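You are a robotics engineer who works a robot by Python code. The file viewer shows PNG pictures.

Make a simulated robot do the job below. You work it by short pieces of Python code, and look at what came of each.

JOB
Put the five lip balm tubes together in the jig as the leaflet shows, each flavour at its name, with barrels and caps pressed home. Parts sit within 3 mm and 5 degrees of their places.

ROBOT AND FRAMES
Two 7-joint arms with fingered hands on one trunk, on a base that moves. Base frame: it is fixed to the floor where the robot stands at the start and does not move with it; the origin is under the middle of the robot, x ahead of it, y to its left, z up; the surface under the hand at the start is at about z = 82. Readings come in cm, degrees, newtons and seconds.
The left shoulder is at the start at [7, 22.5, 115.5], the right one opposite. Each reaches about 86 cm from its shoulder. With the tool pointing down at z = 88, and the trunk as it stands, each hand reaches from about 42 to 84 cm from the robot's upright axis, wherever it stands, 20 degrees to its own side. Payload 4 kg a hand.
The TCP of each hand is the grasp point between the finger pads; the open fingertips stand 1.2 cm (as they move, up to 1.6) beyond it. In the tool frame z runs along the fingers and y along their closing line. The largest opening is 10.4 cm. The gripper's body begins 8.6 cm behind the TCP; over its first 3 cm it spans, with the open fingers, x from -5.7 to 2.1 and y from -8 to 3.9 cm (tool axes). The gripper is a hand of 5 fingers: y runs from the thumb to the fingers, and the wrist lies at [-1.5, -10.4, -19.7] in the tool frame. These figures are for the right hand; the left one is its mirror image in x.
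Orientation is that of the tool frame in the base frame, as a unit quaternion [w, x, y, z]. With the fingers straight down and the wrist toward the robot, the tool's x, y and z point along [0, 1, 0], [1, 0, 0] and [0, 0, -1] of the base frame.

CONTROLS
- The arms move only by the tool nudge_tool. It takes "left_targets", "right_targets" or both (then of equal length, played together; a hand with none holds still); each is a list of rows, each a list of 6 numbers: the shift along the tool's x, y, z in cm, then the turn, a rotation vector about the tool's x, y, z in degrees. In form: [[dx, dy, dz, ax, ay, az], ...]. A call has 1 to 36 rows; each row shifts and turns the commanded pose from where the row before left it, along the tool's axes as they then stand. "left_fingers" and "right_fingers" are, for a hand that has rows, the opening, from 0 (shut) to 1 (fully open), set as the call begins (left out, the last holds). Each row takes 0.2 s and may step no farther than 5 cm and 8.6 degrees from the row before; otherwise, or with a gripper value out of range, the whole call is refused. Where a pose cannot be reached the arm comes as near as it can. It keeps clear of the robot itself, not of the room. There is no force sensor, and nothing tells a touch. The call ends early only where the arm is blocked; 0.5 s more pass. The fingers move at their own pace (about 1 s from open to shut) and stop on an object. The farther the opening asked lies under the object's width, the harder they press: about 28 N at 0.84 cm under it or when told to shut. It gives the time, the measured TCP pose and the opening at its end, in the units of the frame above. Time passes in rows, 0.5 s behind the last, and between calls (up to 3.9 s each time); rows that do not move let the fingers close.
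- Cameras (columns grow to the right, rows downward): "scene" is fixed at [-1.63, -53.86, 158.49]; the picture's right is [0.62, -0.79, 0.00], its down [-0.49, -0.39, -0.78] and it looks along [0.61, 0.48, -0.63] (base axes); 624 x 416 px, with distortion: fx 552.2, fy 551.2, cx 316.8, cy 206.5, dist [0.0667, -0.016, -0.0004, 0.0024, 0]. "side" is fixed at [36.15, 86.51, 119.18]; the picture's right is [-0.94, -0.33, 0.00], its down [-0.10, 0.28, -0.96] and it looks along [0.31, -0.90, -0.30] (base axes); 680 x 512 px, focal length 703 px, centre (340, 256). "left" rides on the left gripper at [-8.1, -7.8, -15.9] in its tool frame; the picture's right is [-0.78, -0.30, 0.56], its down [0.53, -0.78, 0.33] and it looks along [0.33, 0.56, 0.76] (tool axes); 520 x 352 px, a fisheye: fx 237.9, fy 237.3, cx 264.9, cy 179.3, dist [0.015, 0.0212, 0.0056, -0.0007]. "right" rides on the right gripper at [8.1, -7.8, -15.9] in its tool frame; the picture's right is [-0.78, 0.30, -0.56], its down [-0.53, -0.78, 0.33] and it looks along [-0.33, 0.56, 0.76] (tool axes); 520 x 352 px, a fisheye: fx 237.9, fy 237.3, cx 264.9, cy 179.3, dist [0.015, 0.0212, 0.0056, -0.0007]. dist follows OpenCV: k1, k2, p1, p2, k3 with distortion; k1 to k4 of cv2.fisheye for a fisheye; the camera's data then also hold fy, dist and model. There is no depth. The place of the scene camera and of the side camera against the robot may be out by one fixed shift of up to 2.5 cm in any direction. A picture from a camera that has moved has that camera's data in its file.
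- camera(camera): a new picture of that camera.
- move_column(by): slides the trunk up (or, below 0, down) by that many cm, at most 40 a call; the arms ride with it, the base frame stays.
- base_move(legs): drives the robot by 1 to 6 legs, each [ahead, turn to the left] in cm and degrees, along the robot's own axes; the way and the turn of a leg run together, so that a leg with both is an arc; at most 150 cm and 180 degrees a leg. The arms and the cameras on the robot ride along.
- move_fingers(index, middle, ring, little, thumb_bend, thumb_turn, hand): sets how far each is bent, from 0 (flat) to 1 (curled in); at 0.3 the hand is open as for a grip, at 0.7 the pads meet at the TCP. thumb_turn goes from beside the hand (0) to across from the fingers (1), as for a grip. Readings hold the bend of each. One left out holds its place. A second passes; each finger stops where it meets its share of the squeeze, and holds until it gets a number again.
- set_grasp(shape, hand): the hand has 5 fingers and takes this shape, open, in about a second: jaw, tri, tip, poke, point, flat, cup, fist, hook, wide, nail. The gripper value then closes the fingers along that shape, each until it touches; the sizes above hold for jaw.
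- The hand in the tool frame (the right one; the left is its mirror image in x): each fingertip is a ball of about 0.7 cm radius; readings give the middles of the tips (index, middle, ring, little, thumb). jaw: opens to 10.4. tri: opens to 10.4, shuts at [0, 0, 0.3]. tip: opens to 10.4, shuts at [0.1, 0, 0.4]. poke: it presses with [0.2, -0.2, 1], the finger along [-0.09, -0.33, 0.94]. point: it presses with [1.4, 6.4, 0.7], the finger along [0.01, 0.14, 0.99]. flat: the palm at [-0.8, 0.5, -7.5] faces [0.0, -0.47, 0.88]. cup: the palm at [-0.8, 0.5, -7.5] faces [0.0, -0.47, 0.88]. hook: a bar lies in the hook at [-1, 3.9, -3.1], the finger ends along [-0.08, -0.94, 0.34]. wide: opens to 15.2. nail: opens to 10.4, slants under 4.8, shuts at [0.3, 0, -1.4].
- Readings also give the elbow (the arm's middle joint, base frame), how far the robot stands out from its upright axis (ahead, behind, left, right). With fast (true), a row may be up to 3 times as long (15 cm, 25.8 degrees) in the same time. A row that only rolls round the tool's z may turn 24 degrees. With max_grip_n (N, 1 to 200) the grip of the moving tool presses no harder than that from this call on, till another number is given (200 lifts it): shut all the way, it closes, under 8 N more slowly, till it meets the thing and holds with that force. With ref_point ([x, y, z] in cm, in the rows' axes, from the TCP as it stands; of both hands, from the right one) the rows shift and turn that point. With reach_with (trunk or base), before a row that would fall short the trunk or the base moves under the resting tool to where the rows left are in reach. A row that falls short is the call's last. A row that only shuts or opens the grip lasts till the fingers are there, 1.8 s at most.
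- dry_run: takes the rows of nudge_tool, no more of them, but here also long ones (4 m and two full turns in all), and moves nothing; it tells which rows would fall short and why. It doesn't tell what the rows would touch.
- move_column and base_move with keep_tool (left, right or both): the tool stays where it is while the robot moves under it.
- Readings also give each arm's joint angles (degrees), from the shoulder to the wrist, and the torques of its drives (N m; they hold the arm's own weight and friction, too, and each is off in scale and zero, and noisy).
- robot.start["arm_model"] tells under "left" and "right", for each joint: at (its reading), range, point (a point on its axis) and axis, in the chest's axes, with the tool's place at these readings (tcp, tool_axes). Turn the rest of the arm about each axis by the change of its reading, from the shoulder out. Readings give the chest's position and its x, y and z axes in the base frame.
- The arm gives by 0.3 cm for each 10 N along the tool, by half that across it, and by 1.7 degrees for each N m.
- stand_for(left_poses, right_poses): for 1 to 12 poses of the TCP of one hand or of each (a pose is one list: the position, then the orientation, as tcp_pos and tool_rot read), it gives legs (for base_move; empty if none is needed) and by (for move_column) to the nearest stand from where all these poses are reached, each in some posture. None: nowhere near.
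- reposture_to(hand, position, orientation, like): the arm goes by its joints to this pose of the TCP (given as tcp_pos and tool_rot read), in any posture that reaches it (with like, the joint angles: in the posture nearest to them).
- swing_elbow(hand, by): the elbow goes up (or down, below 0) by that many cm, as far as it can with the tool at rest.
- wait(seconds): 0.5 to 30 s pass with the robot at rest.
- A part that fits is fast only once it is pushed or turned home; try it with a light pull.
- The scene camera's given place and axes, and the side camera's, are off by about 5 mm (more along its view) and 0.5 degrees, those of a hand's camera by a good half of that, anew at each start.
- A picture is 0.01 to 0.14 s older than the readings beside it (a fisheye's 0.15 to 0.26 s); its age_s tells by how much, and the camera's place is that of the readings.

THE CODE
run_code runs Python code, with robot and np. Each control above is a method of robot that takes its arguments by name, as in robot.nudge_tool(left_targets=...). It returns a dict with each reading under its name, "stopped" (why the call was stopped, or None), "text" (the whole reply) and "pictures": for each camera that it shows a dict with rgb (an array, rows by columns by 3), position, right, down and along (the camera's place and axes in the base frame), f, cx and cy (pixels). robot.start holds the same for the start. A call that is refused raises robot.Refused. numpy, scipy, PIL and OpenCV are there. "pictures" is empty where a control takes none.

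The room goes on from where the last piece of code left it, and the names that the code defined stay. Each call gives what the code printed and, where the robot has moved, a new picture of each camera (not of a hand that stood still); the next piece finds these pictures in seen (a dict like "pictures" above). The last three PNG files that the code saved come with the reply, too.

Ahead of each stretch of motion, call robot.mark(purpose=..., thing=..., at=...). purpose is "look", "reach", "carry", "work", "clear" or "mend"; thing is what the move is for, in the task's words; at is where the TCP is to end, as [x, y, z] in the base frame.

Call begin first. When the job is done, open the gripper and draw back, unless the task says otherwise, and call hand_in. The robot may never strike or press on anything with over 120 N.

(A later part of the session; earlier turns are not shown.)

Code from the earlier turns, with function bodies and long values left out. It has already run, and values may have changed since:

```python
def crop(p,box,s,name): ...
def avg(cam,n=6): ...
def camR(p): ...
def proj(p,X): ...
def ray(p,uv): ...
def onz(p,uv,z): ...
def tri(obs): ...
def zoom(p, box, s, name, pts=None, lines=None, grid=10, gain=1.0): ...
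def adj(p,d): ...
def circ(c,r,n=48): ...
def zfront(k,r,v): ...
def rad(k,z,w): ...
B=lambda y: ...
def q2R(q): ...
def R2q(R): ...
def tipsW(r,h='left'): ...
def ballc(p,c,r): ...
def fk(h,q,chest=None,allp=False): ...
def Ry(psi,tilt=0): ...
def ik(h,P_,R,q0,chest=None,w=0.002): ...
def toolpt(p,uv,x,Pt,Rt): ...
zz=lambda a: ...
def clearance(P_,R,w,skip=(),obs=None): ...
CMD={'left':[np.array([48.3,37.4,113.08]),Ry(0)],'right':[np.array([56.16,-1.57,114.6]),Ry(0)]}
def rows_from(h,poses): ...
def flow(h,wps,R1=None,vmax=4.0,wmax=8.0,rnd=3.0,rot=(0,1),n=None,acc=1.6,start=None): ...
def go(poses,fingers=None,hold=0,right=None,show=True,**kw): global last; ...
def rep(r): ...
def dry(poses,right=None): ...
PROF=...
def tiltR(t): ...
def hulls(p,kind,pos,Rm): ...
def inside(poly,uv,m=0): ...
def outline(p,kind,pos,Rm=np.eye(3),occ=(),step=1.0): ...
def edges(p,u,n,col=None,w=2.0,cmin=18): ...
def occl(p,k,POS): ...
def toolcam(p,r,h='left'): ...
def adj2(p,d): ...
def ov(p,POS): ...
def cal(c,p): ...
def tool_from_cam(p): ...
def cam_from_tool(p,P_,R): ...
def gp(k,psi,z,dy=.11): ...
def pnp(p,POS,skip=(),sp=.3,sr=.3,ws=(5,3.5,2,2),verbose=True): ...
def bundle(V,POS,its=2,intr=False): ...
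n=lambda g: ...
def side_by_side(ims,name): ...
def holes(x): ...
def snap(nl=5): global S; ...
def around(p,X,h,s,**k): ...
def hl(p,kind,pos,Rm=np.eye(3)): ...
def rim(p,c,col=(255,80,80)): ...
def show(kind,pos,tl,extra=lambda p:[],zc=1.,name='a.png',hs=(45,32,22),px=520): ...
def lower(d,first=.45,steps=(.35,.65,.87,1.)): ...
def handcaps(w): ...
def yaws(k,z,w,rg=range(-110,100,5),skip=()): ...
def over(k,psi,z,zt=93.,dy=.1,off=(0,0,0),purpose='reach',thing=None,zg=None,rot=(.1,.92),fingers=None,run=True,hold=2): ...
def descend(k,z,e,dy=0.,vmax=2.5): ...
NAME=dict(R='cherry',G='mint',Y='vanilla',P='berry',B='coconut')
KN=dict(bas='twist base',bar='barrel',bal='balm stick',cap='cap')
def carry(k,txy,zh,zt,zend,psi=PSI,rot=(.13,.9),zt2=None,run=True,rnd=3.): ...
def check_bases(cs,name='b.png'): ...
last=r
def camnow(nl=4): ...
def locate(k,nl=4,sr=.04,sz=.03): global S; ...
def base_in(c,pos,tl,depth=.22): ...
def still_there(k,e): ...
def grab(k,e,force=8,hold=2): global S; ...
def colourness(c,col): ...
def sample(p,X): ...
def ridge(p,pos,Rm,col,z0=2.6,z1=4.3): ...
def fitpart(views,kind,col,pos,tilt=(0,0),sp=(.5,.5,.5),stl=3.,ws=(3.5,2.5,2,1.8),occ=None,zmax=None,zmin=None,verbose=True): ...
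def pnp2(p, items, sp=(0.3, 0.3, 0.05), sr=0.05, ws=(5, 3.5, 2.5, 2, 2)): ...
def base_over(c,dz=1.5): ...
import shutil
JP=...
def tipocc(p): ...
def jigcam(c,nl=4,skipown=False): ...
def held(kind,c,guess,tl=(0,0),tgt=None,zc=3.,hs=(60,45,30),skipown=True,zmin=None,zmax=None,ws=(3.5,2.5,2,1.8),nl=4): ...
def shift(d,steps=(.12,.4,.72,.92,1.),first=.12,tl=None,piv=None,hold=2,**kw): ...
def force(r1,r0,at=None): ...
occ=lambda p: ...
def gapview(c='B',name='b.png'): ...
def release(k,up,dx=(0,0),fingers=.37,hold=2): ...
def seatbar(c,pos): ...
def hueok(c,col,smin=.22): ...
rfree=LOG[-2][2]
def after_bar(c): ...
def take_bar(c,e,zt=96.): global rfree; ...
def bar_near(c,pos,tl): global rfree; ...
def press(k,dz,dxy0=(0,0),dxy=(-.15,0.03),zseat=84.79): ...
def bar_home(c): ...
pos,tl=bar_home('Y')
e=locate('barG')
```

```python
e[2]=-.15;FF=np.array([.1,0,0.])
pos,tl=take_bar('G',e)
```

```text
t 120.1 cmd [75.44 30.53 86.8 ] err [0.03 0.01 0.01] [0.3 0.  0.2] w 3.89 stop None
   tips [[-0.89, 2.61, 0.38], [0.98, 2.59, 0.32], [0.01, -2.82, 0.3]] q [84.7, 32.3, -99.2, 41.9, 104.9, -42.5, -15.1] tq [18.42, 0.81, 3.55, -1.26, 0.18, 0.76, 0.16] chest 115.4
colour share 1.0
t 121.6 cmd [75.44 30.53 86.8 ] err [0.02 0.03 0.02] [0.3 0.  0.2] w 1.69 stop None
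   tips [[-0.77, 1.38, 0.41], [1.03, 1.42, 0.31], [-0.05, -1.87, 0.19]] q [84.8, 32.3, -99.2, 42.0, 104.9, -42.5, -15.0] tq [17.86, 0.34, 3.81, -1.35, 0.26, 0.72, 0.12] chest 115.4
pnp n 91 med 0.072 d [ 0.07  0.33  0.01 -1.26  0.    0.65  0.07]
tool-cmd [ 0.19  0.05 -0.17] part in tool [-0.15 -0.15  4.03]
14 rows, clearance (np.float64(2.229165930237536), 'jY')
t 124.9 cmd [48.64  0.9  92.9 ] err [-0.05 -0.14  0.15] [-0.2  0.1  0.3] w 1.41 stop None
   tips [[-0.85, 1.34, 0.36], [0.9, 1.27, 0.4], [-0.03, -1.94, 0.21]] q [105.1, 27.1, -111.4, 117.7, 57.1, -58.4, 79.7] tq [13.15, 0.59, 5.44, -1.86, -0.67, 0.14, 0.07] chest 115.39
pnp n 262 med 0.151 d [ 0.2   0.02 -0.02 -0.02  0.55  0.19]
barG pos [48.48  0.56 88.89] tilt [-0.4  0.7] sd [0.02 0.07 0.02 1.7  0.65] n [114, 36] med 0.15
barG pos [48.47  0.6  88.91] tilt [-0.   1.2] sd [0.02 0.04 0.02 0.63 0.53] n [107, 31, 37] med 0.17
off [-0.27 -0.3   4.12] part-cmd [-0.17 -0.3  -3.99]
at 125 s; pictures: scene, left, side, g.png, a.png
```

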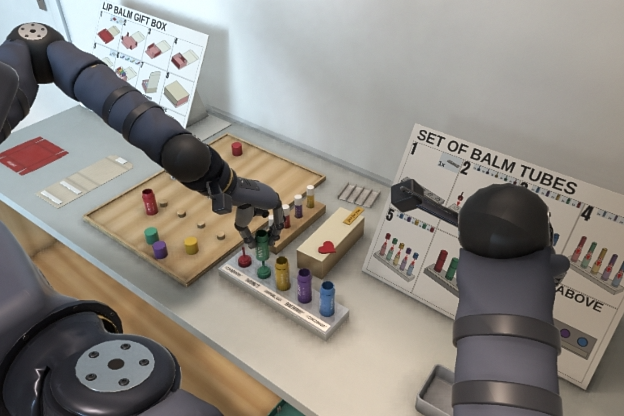

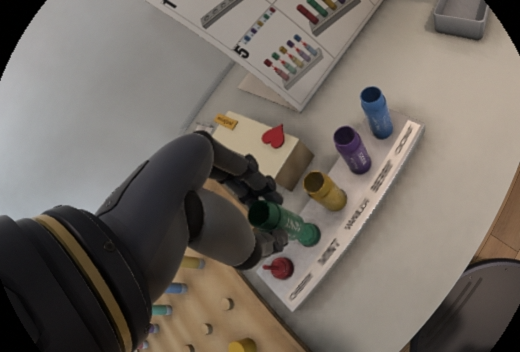

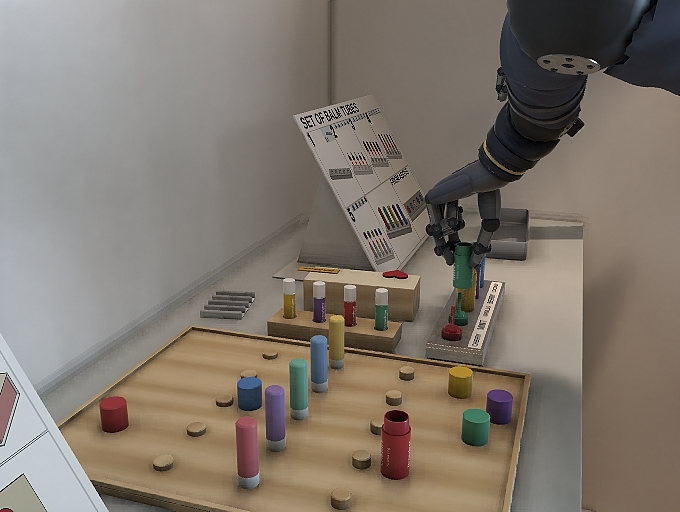

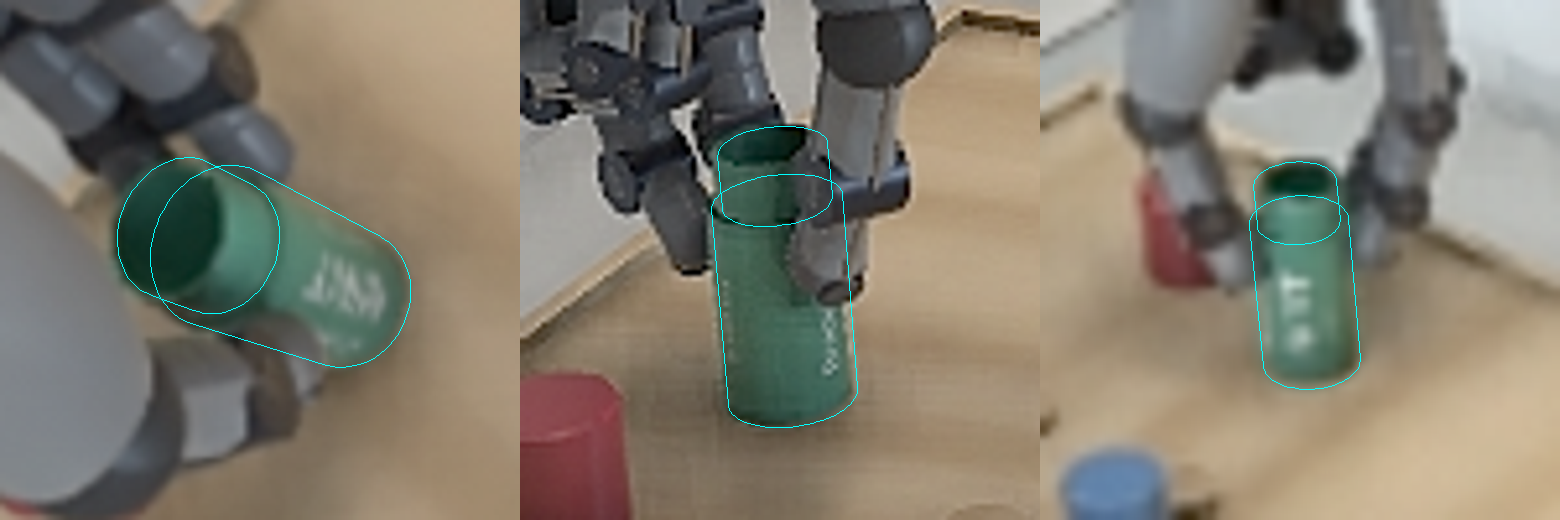

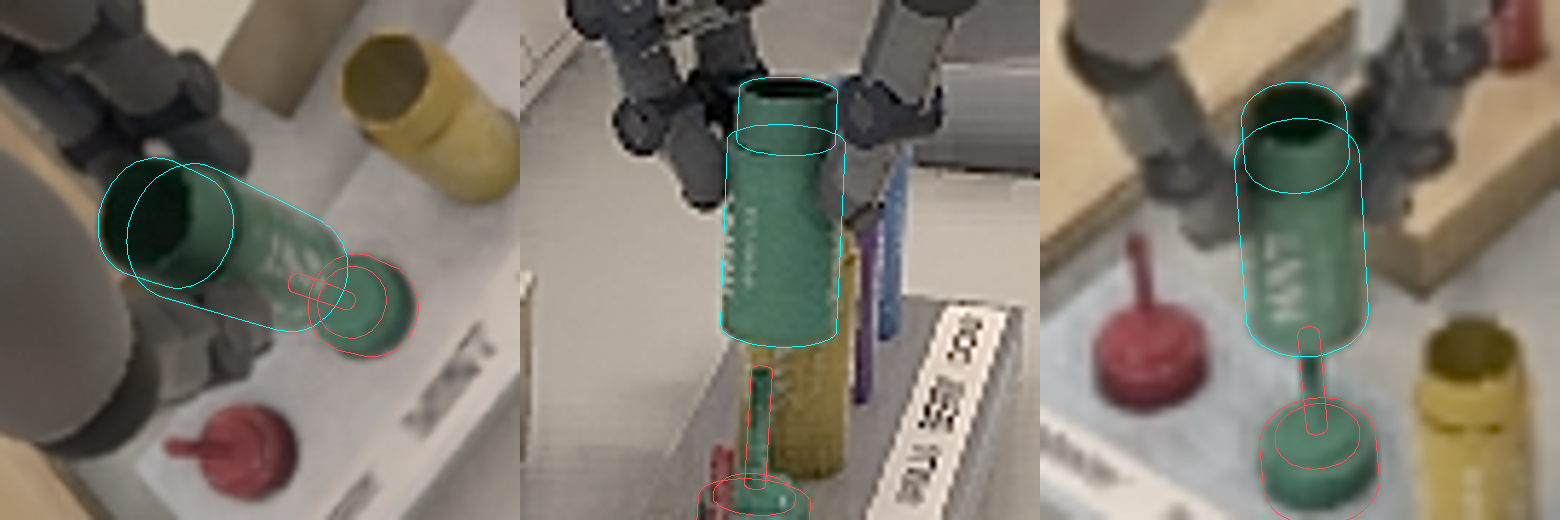

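```python
def bar_near(c,pos,tl,z=86.7):
    d=np.r_[JP[c][:2],z]-pos
    shift(d,steps=(.1,.3,.62,.88,1.),tl=np.array(tl)*.85 if np.hypot(*tl)>1.5 else None,piv=pos,first=.3);print('force',force(last,rfree))
    return held('bar',c,pos+d+[0,0,.1],tgt=JP[c]+[0,0,1.4],zc=1.5,hs=(50,36,25),ws=(3,2.5,2,1.8))
pos[0]+=.04
pos,tl=bar_near('G',pos,tl)
```

```text
t 126.4 cmd [48.87  1.2  90.69] err [ 0.02 -0.08  0.15] [-0.3  0.2  0.3] w 1.4 stop None
   tips [[-0.85, 1.34, 0.36], [0.93, 1.24, 0.39], [0.0, -1.87, 0.27]] q [102.2, 27.3, -112.5, 116.9, 53.5, -57.5, 80.2] tq [12.89, -0.11, 4.48, -1.22, -0.34, -0.1, 0.04] chest 115.4
force (array([ 1.6, -1.4,  0.6]), array([ 0.4 , -0.83, -0.2 ,  0.06, -0.02, -0.04,  0.02]))
pnp n 285 med 0.128 d [ 0.09  0.03  0.03 -0.05  0.18  0.03]
barG pos [48.76  0.96 86.76] tilt [-1.   2.2] sd [0.02 0.05 0.02 1.21 0.95] n [89, 41] med 0.18
barG pos [48.8   0.96 86.76] tilt [-0.1  1.3] sd [0.02 0.02 0.02 0.32 0.48] n [89, 41, 70] med 0.22
off [0.06 0.06 1.97] part-cmd [-0.07 -0.24 -3.94]
at 126 s; pictures: scene, left, side, a.png
```

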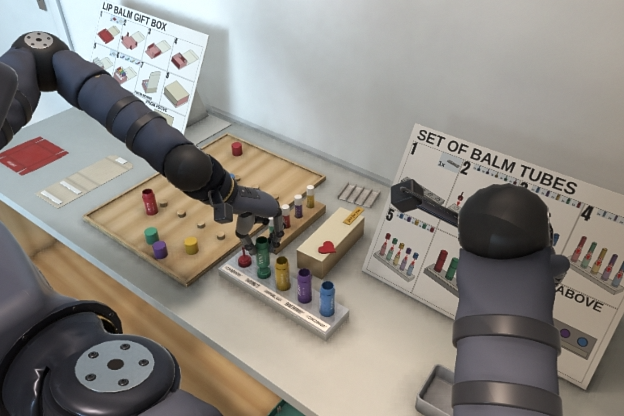

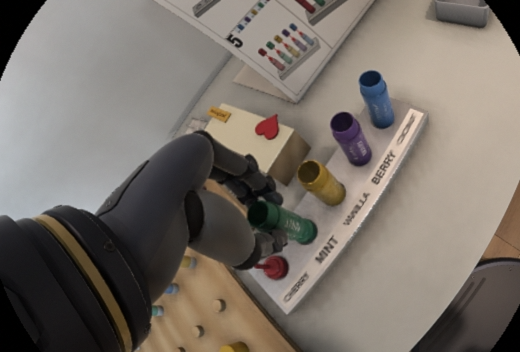

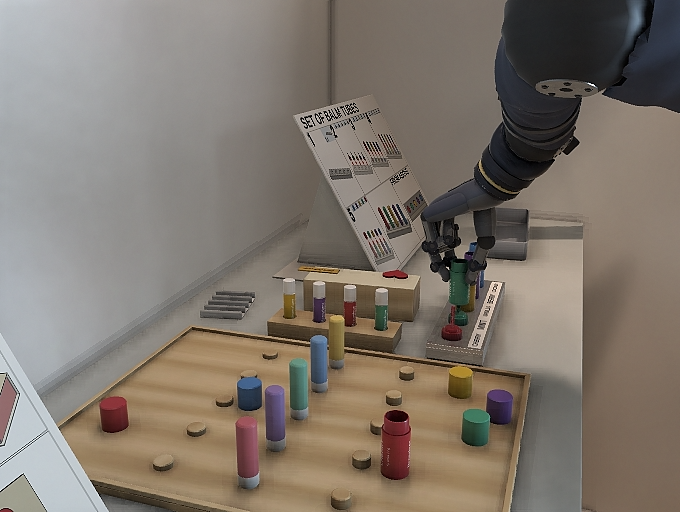

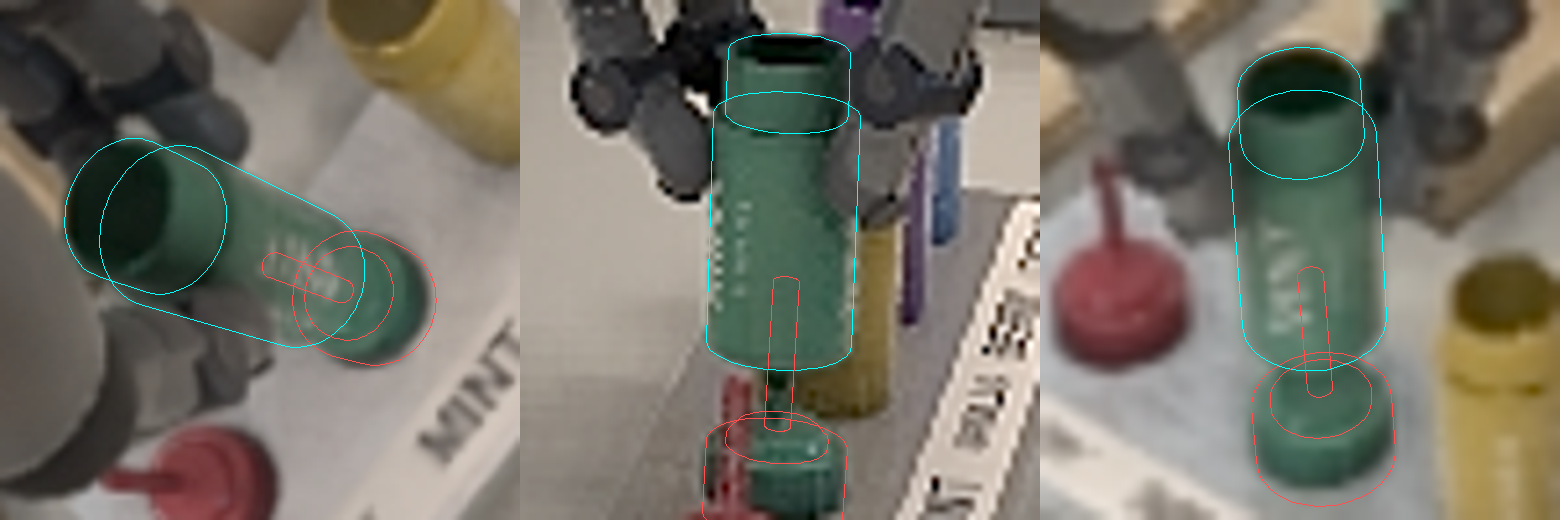

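```python
press('barG',-3.4,(-.1,-.03),(-.08,.03));pos,tl=bar_home('G')
```

```text
t 128.4 cmd [48.69  1.2  87.29] err [ 0.14 -0.2   1.03] [-0.3 -0.6  0.3] w 1.48 stop None
   tips [[-0.86, 1.27, 0.42], [0.95, 1.19, 0.32], [0.15, -1.91, 0.31]] q [98.7, 26.5, -113.9, 116.2, 47.7, -57.2, 82.9] tq [5.51, -0.85, -1.1, 0.31, 1.09, -0.11, 0.01] chest 115.3
force (array([ 3. ,  0. , 16.2]), array([ 0.03, -0.26, -0.12,  0.38, -0.1 , -0.09,  0.07]))
pnp n 301 med 0.18 d [ 0.01 -0.01  0.11 -0.12 -0.02 -0.04]
barG pos [48.55  0.85 84.79] tilt [-0.7  2.7] sd [0.07 0.1  0.03 1.34 1.06] n [34, 40] med 0.18
barG pos [48.53  0.84 84.82] tilt [-0.2  3.5] sd [0.07 0.04 0.03 0.59 1.  ] n [38, 36, 40] med 0.23
off [-0.21 -0.06  0.03] part-cmd [-0.17 -0.36 -2.47]
at 128 s; pictures: scene, left, side, a.png, b.png
```

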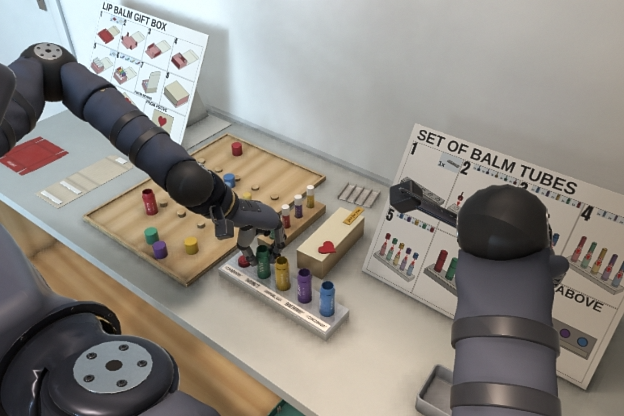

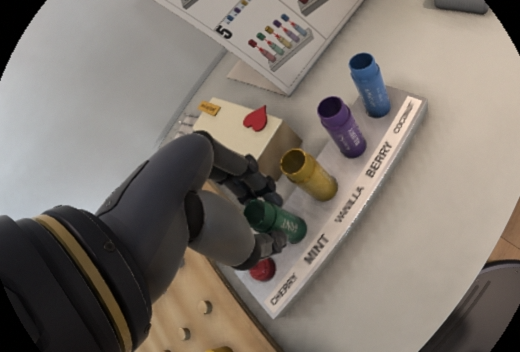

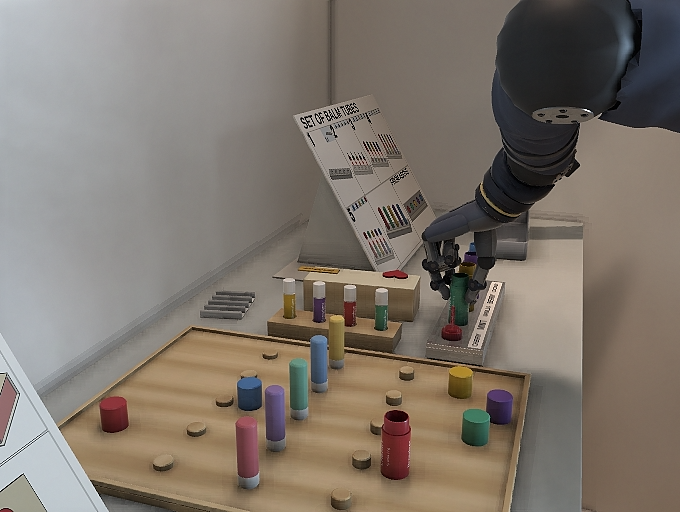

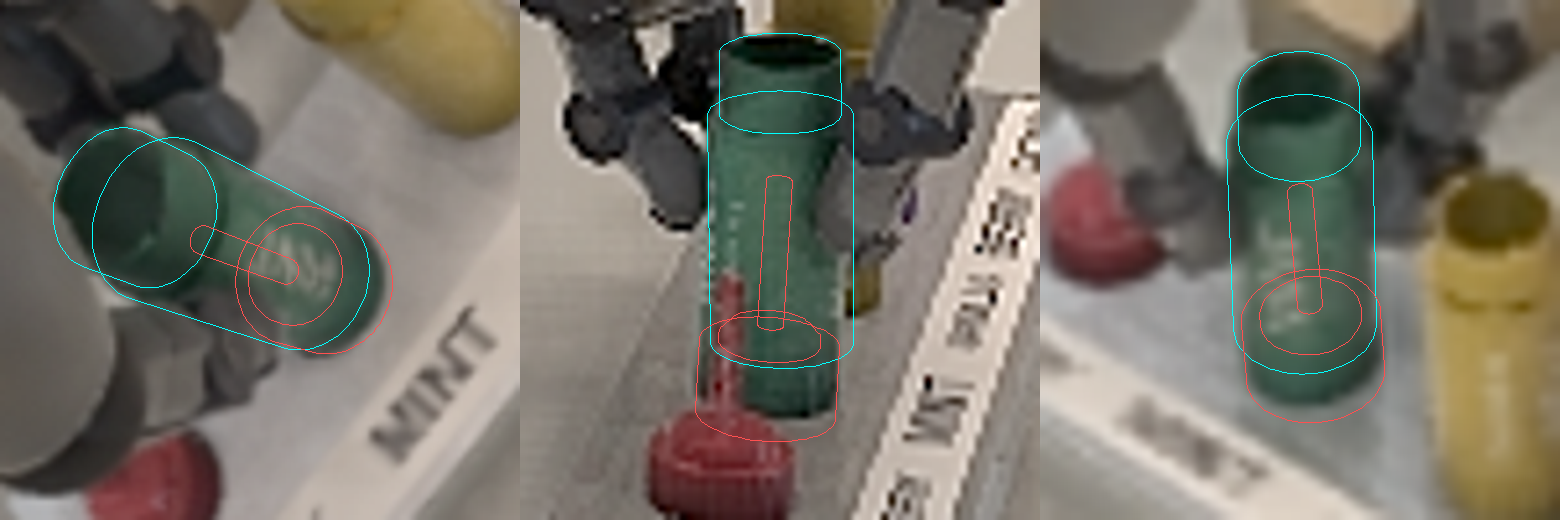

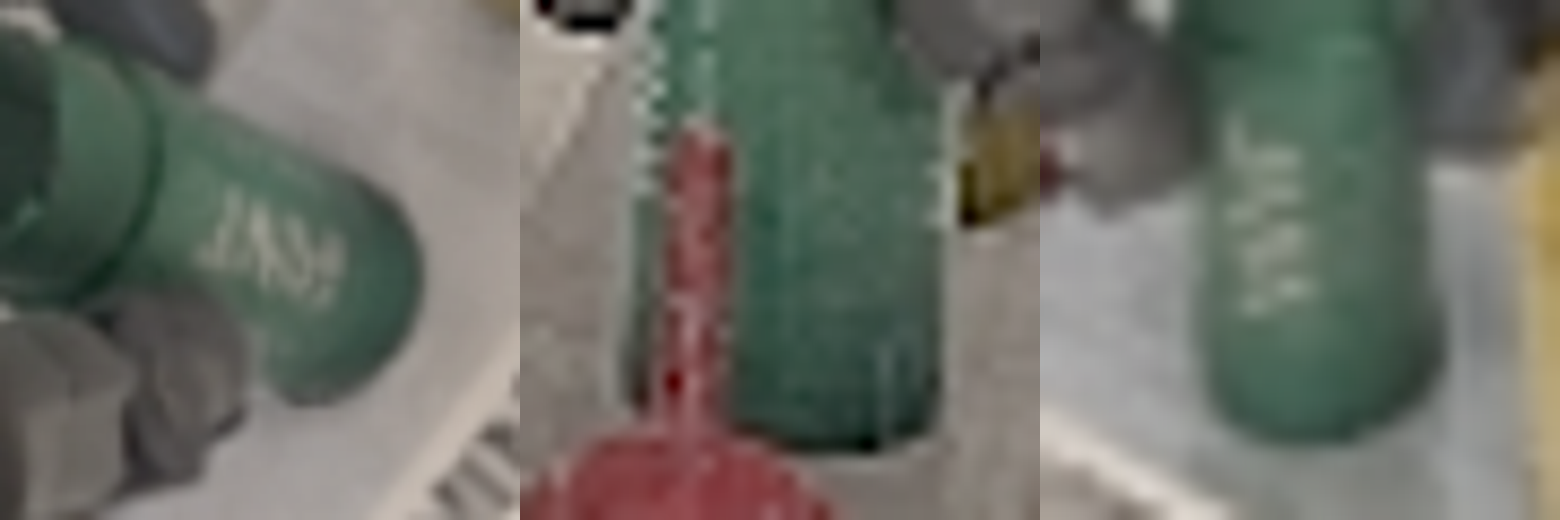

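```python
PROF['tube']=[[(.56,1.28),(5.8,1.29)],[(5.8,1.08),(6.98,1.07)]]
def after_bar(c):
    pos,tl=held('tube',c,JP[c].copy(),tgt=JP[c],zc=3,hs=(50,36,25),zmin=.7,ws=(3,2.5,2,1.8));shutil.copy('a.png','g.png')
    assert abs(pos[2]-83.39)<.1 and np.abs(tl).max()<2.5
    seatbar(c,pos+tiltR(tl)@[0,0,4.])
release('barG',1.25,(.1,0));after_bar('G')
r=over('barR',-25,91.5,zt=94.5,zg=86.7,dy=0,thing='cherry barrel',off=(-.1,0,0));e=locate('barR')
```

```text
t 129.6 cmd [48.79  1.2  88.54] err [ 0.29 -0.1  -0.07] [0.  0.2 0.3] w 3.87 stop None
   tips [[-0.8, 2.63, 0.42], [0.82, 2.56, 0.45], [-0.01, -2.88, 0.29]] q [99.1, 26.5, -113.6, 116.0, 49.3, -57.3, 81.9] tq [13.59, 0.15, 5.49, -0.83, -0.55, 0.06, 0.11] chest 115.36
pnp n 295 med 0.152 d [-0.13 -0.08 -0.06  0.03 -0.   -0.06]
tubeG pos [48.72  1.02 83.41] tilt [0.9 0.4] sd [0.04 0.07 0.03 0.8  0.45] n [83, 62] med 0.16
tubeG pos [48.59  0.86 83.43] tilt [-0.8  1.9] sd [0.07 0.04 0.02 0.61 0.7 ] n [64, 65, 46] med 0.16
off [-0.15 -0.04  0.04] part-cmd [-0.2  -0.34 -5.12]
12 rows, clearance (np.float64(3.0835979775507347), 'jG')
t 132.5 cmd [48.3 34.2 91.5] err [-0.25  0.   -0.02] [0.  0.2 0.3] w 3.92 stop None
   tips [[-0.8, 2.63, 0.42], [0.82, 2.56, 0.45], [-0.03, -2.67, 0.33]] q [110.6, 83.1, -120.5, 116.9, 80.2, -43.6, 12.4] tq [7.95, -4.5, 5.81, -0.15, -0.12, 0.64, 0.18] chest 115.61
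pnp n 437 med 0.099 d [ 0.08 -0.01  0.02 -0.    0.14  0.29 -0.06]
tool-cmd [-0.08 -0.03 -0.13] [0.01 0.22 0.42] tool-reading [ 0.17 -0.04 -0.11] part in tool [0.12 0.18 8.77]
at 133 s; pictures: scene, left, side, g.png, a.png
```

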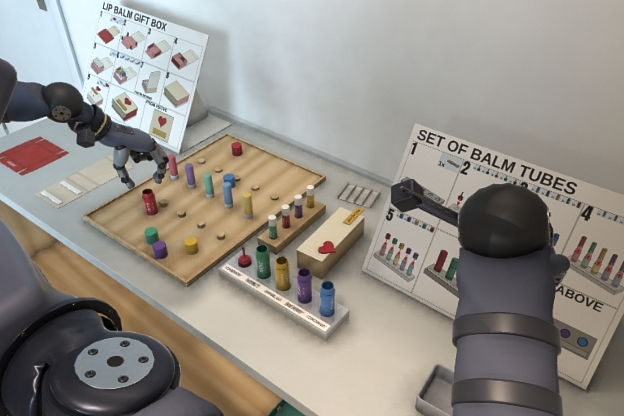

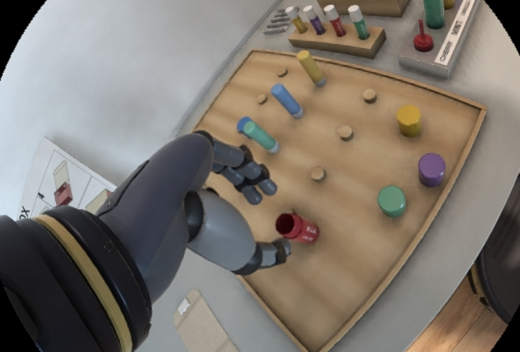

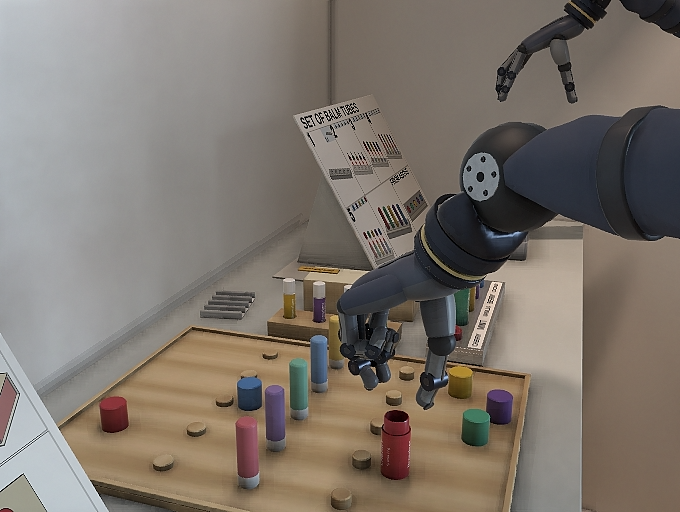

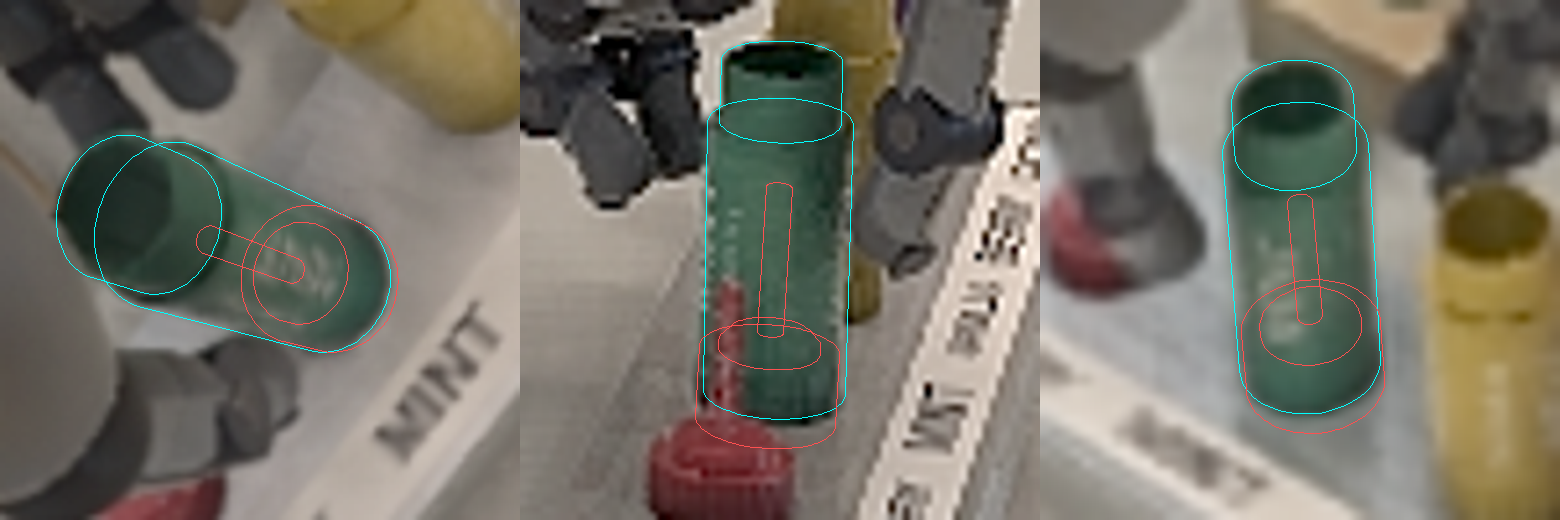

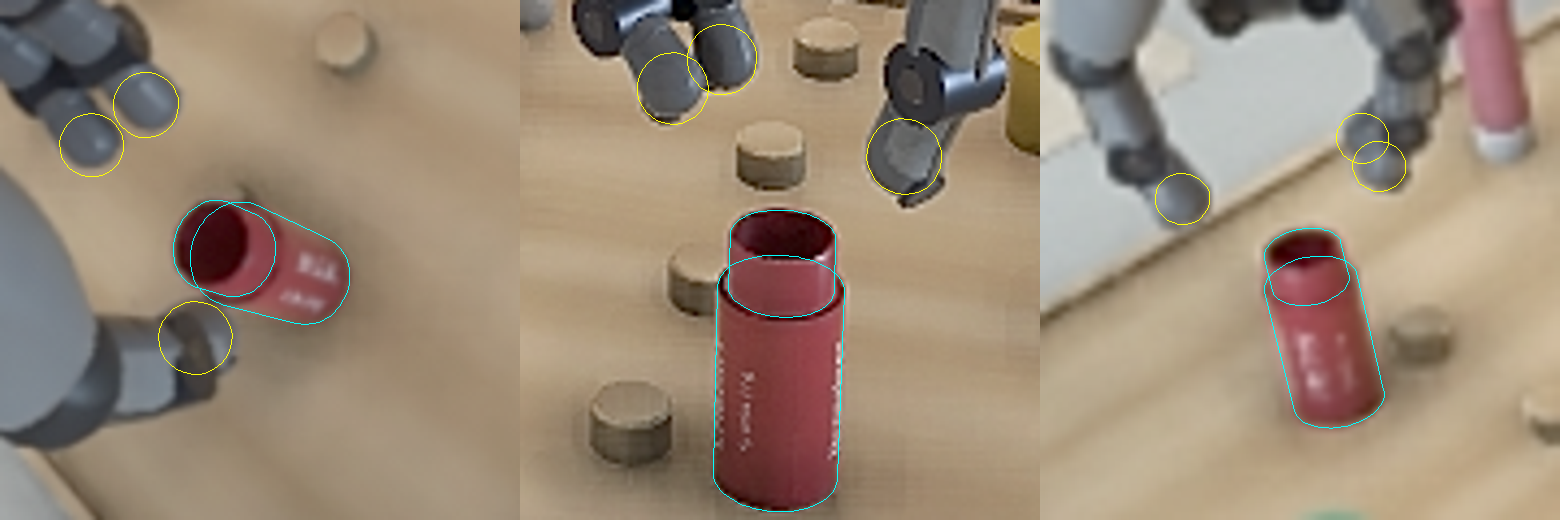

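```python
e[2]=-.1;FF=np.array([.05,-.1,0.])
pos,tl=take_bar('R',e,zt=95.)
```

```text
t 133.7 cmd [48.57 34.18 86.75] err [ 0.06 -0.12  0.06] [0.  0.2 0.3] w 3.92 stop None
   tips [[-0.8, 2.63, 0.42], [0.82, 2.56, 0.45], [-0.03, -2.67, 0.33]] q [103.9, 80.3, -122.7, 114.2, 74.5, -35.6, 15.6] tq [8.14, -2.29, 5.71, -0.06, -0.1, 0.77, 0.11] chest 115.61
colour share 1.0
t 135.2 cmd [48.57 34.18 86.75] err [ 0.04 -0.11  0.11] [-0.1  0.1  0.3] w 1.89 stop None
   tips [[-0.88, 1.44, 0.4], [0.88, 1.69, 0.29], [0.1, -1.59, 0.2]] q [104.0, 80.3, -122.7, 114.3, 74.5, -35.6, 15.6] tq [7.87, -2.86, 5.79, -0.09, -0.01, 0.75, 0.1] chest 115.61
pnp n 445 med 0.106 d [-0.12  0.03 -0.18 -0.07 -0.01  0.4  -0.07]
tool-cmd [ 0.04 -0.11 -0.17] part in tool [ 0.03 -0.24  3.98]
11 rows, clearance (np.float64(2.3671340430765886), 'jG')
t 138.3 cmd [48.61  6.01 92.9 ] err [ 0.11  0.03 -0.11] [0.  0.2 0.3] w 1.8 stop None
   tips [[-0.95, 1.41, 0.3], [0.88, 1.69, 0.29], [0.02, -1.7, 0.36]] q [103.1, 37.3, -110.1, 121.5, 56.2, -58.1, 72.6] tq [12.94, -0.25, 5.56, -1.04, -0.54, 0.2, 0.09] chest 115.2
pnp n 298 med 0.177 d [ 0.06 -0.15 -0.08  0.    0.01  0.31]
barR pos [48.97  5.93 88.67] tilt [-1.6  0.8] sd [0.02 0.04 0.01 0.76 0.38] n [133, 79] med 0.15
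barR pos [48.98  5.99 88.66] tilt [0.8 1. ] sd [0.02 0.01 0.01 0.31 0.29] n [132, 75, 113] med 0.18
off [0.32 0.08 3.87] part-cmd [ 0.37 -0.02 -4.24]
at 138 s; pictures: scene, left, side, g.png, a.png
```

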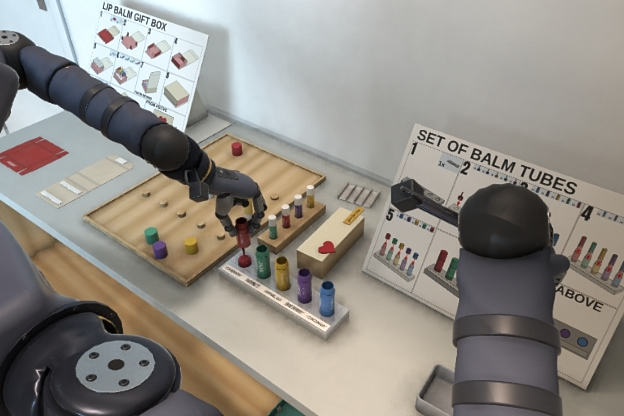

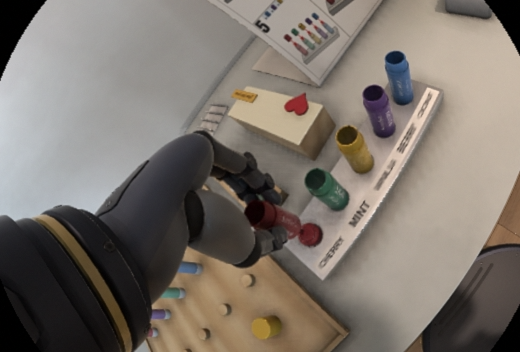

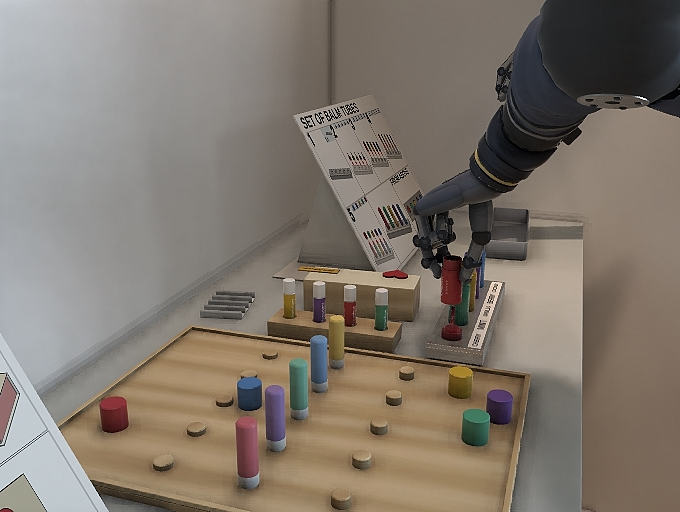

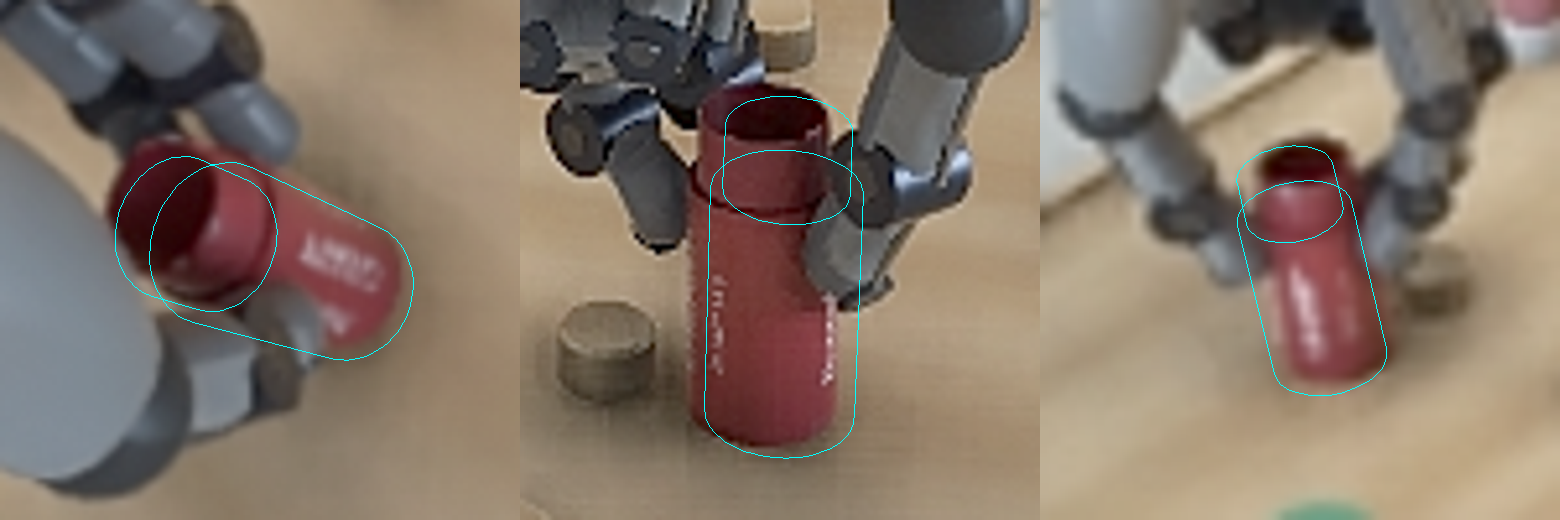

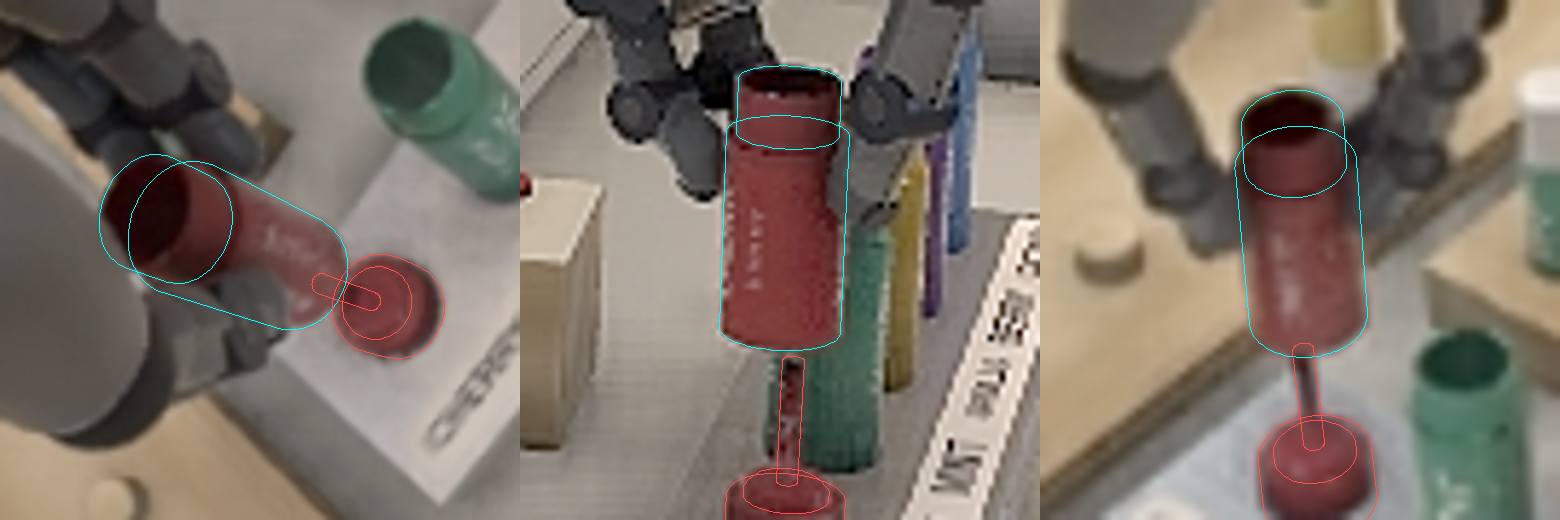

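```python
pos,tl=bar_near('R',pos,tl)
```

```text
t 139.8 cmd [48.29  5.93 90.94] err [ 0.02 -0.01  0.19] [0.  0.2 0.3] w 1.81 stop None
   tips [[-0.76, 1.33, 0.47], [0.86, 1.71, 0.37], [0.02, -1.7, 0.36]] q [100.5, 37.0, -110.8, 121.8, 52.5, -58.0, 74.6] tq [12.99, -0.04, 5.06, -0.92, -0.42, 0.15, 0.1] chest 115.2
force (array([ 0.5, -0.4,  0.4]), array([ 0.31,  0.14, -0.2 , -0.02,  0.01,  0.03,  0.03]))
pnp n 338 med 0.205 d [ 0.1  -0.14 -0.25  0.06 -0.01  0.23]
barR pos [48.6   6.06 86.86] tilt [1.1 1.2] sd [0.02 0.04 0.02 0.73 0.38] n [127, 72] med 0.15
barR pos [48.62  5.96 86.84] tilt [0.9 1.2] sd [0.02 0.01 0.01 0.29 0.28] n [126, 73, 132] med 0.21
off [-0.04  0.05  2.05] part-cmd [ 0.34  0.03 -4.1 ]
at 140 s; pictures: scene, left, side, a.png
```

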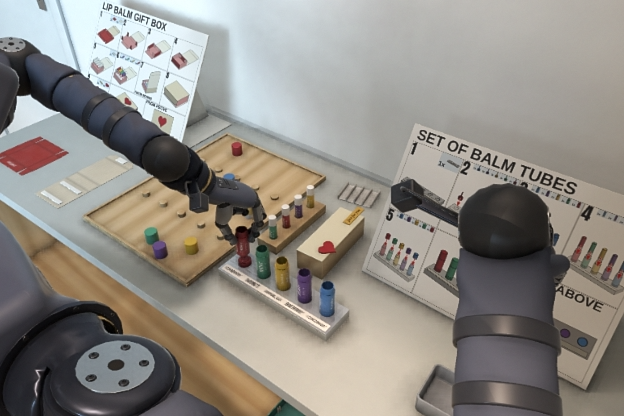

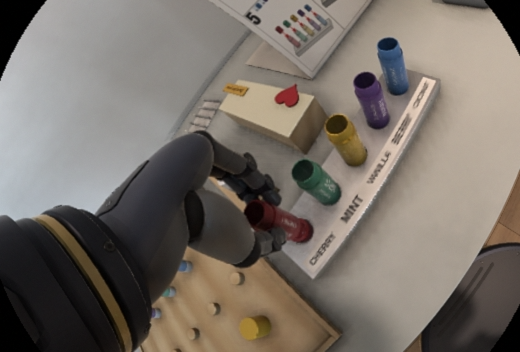

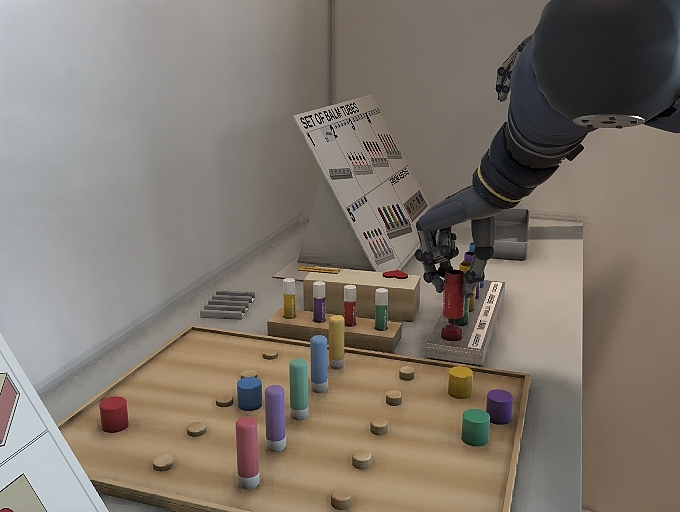

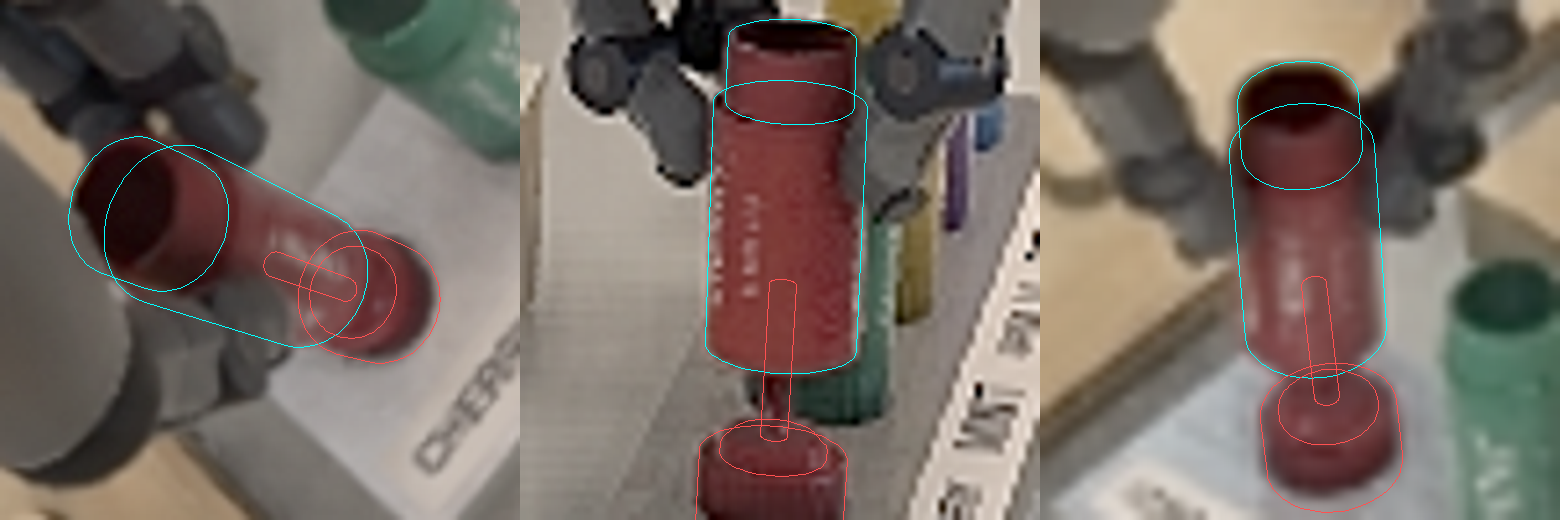

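```python
press('barR',-3.55,(0,0),(-.1,.04))
pos,tl=held('tube','R',JP['R'].copy(),tgt=JP['R'],zc=3,hs=(50,36,25),zmin=.7,ws=(3,2.5,2,1.8));gapview('R')
```

```text
t 141.8 cmd [48.19  5.97 87.39] err [ 0.19 -0.19  0.96] [-0.4 -0.5  0.3] w 1.99 stop None
   tips [[-0.85, 1.17, 0.28], [0.92, 1.57, 0.24], [0.02, -1.65, 0.18]] q [96.5, 36.4, -112.4, 120.9, 46.1, -56.8, 77.1] tq [5.51, -0.39, -1.14, -0.33, 0.91, -0.63, 0.0] chest 115.63
force (array([ 1.1, -1.1, 16.4]), array([-0.25, -0.05,  0.01,  0.4 , -0.12, -0.1 ,  0.07]))
pnp n 388 med 0.177 d [-0.01 -0.08  0.16  0.02  0.01  0.21]
tubeR pos [48.63  5.98 83.4 ] tilt [0.8 0. ] sd [0.03 0.06 0.03 0.76 0.43] n [102, 55] med 0.21
tubeR pos [48.62  5.95 83.41] tilt [1.4 0.4] sd [0.03 0.03 0.02 0.41 0.34] n [102, 55, 66] med 0.26
off [-0.04  0.04  0.02] part-cmd [ 0.44 -0.02 -3.98]
at 142 s; pictures: scene, left, side, a.png, b.png
```

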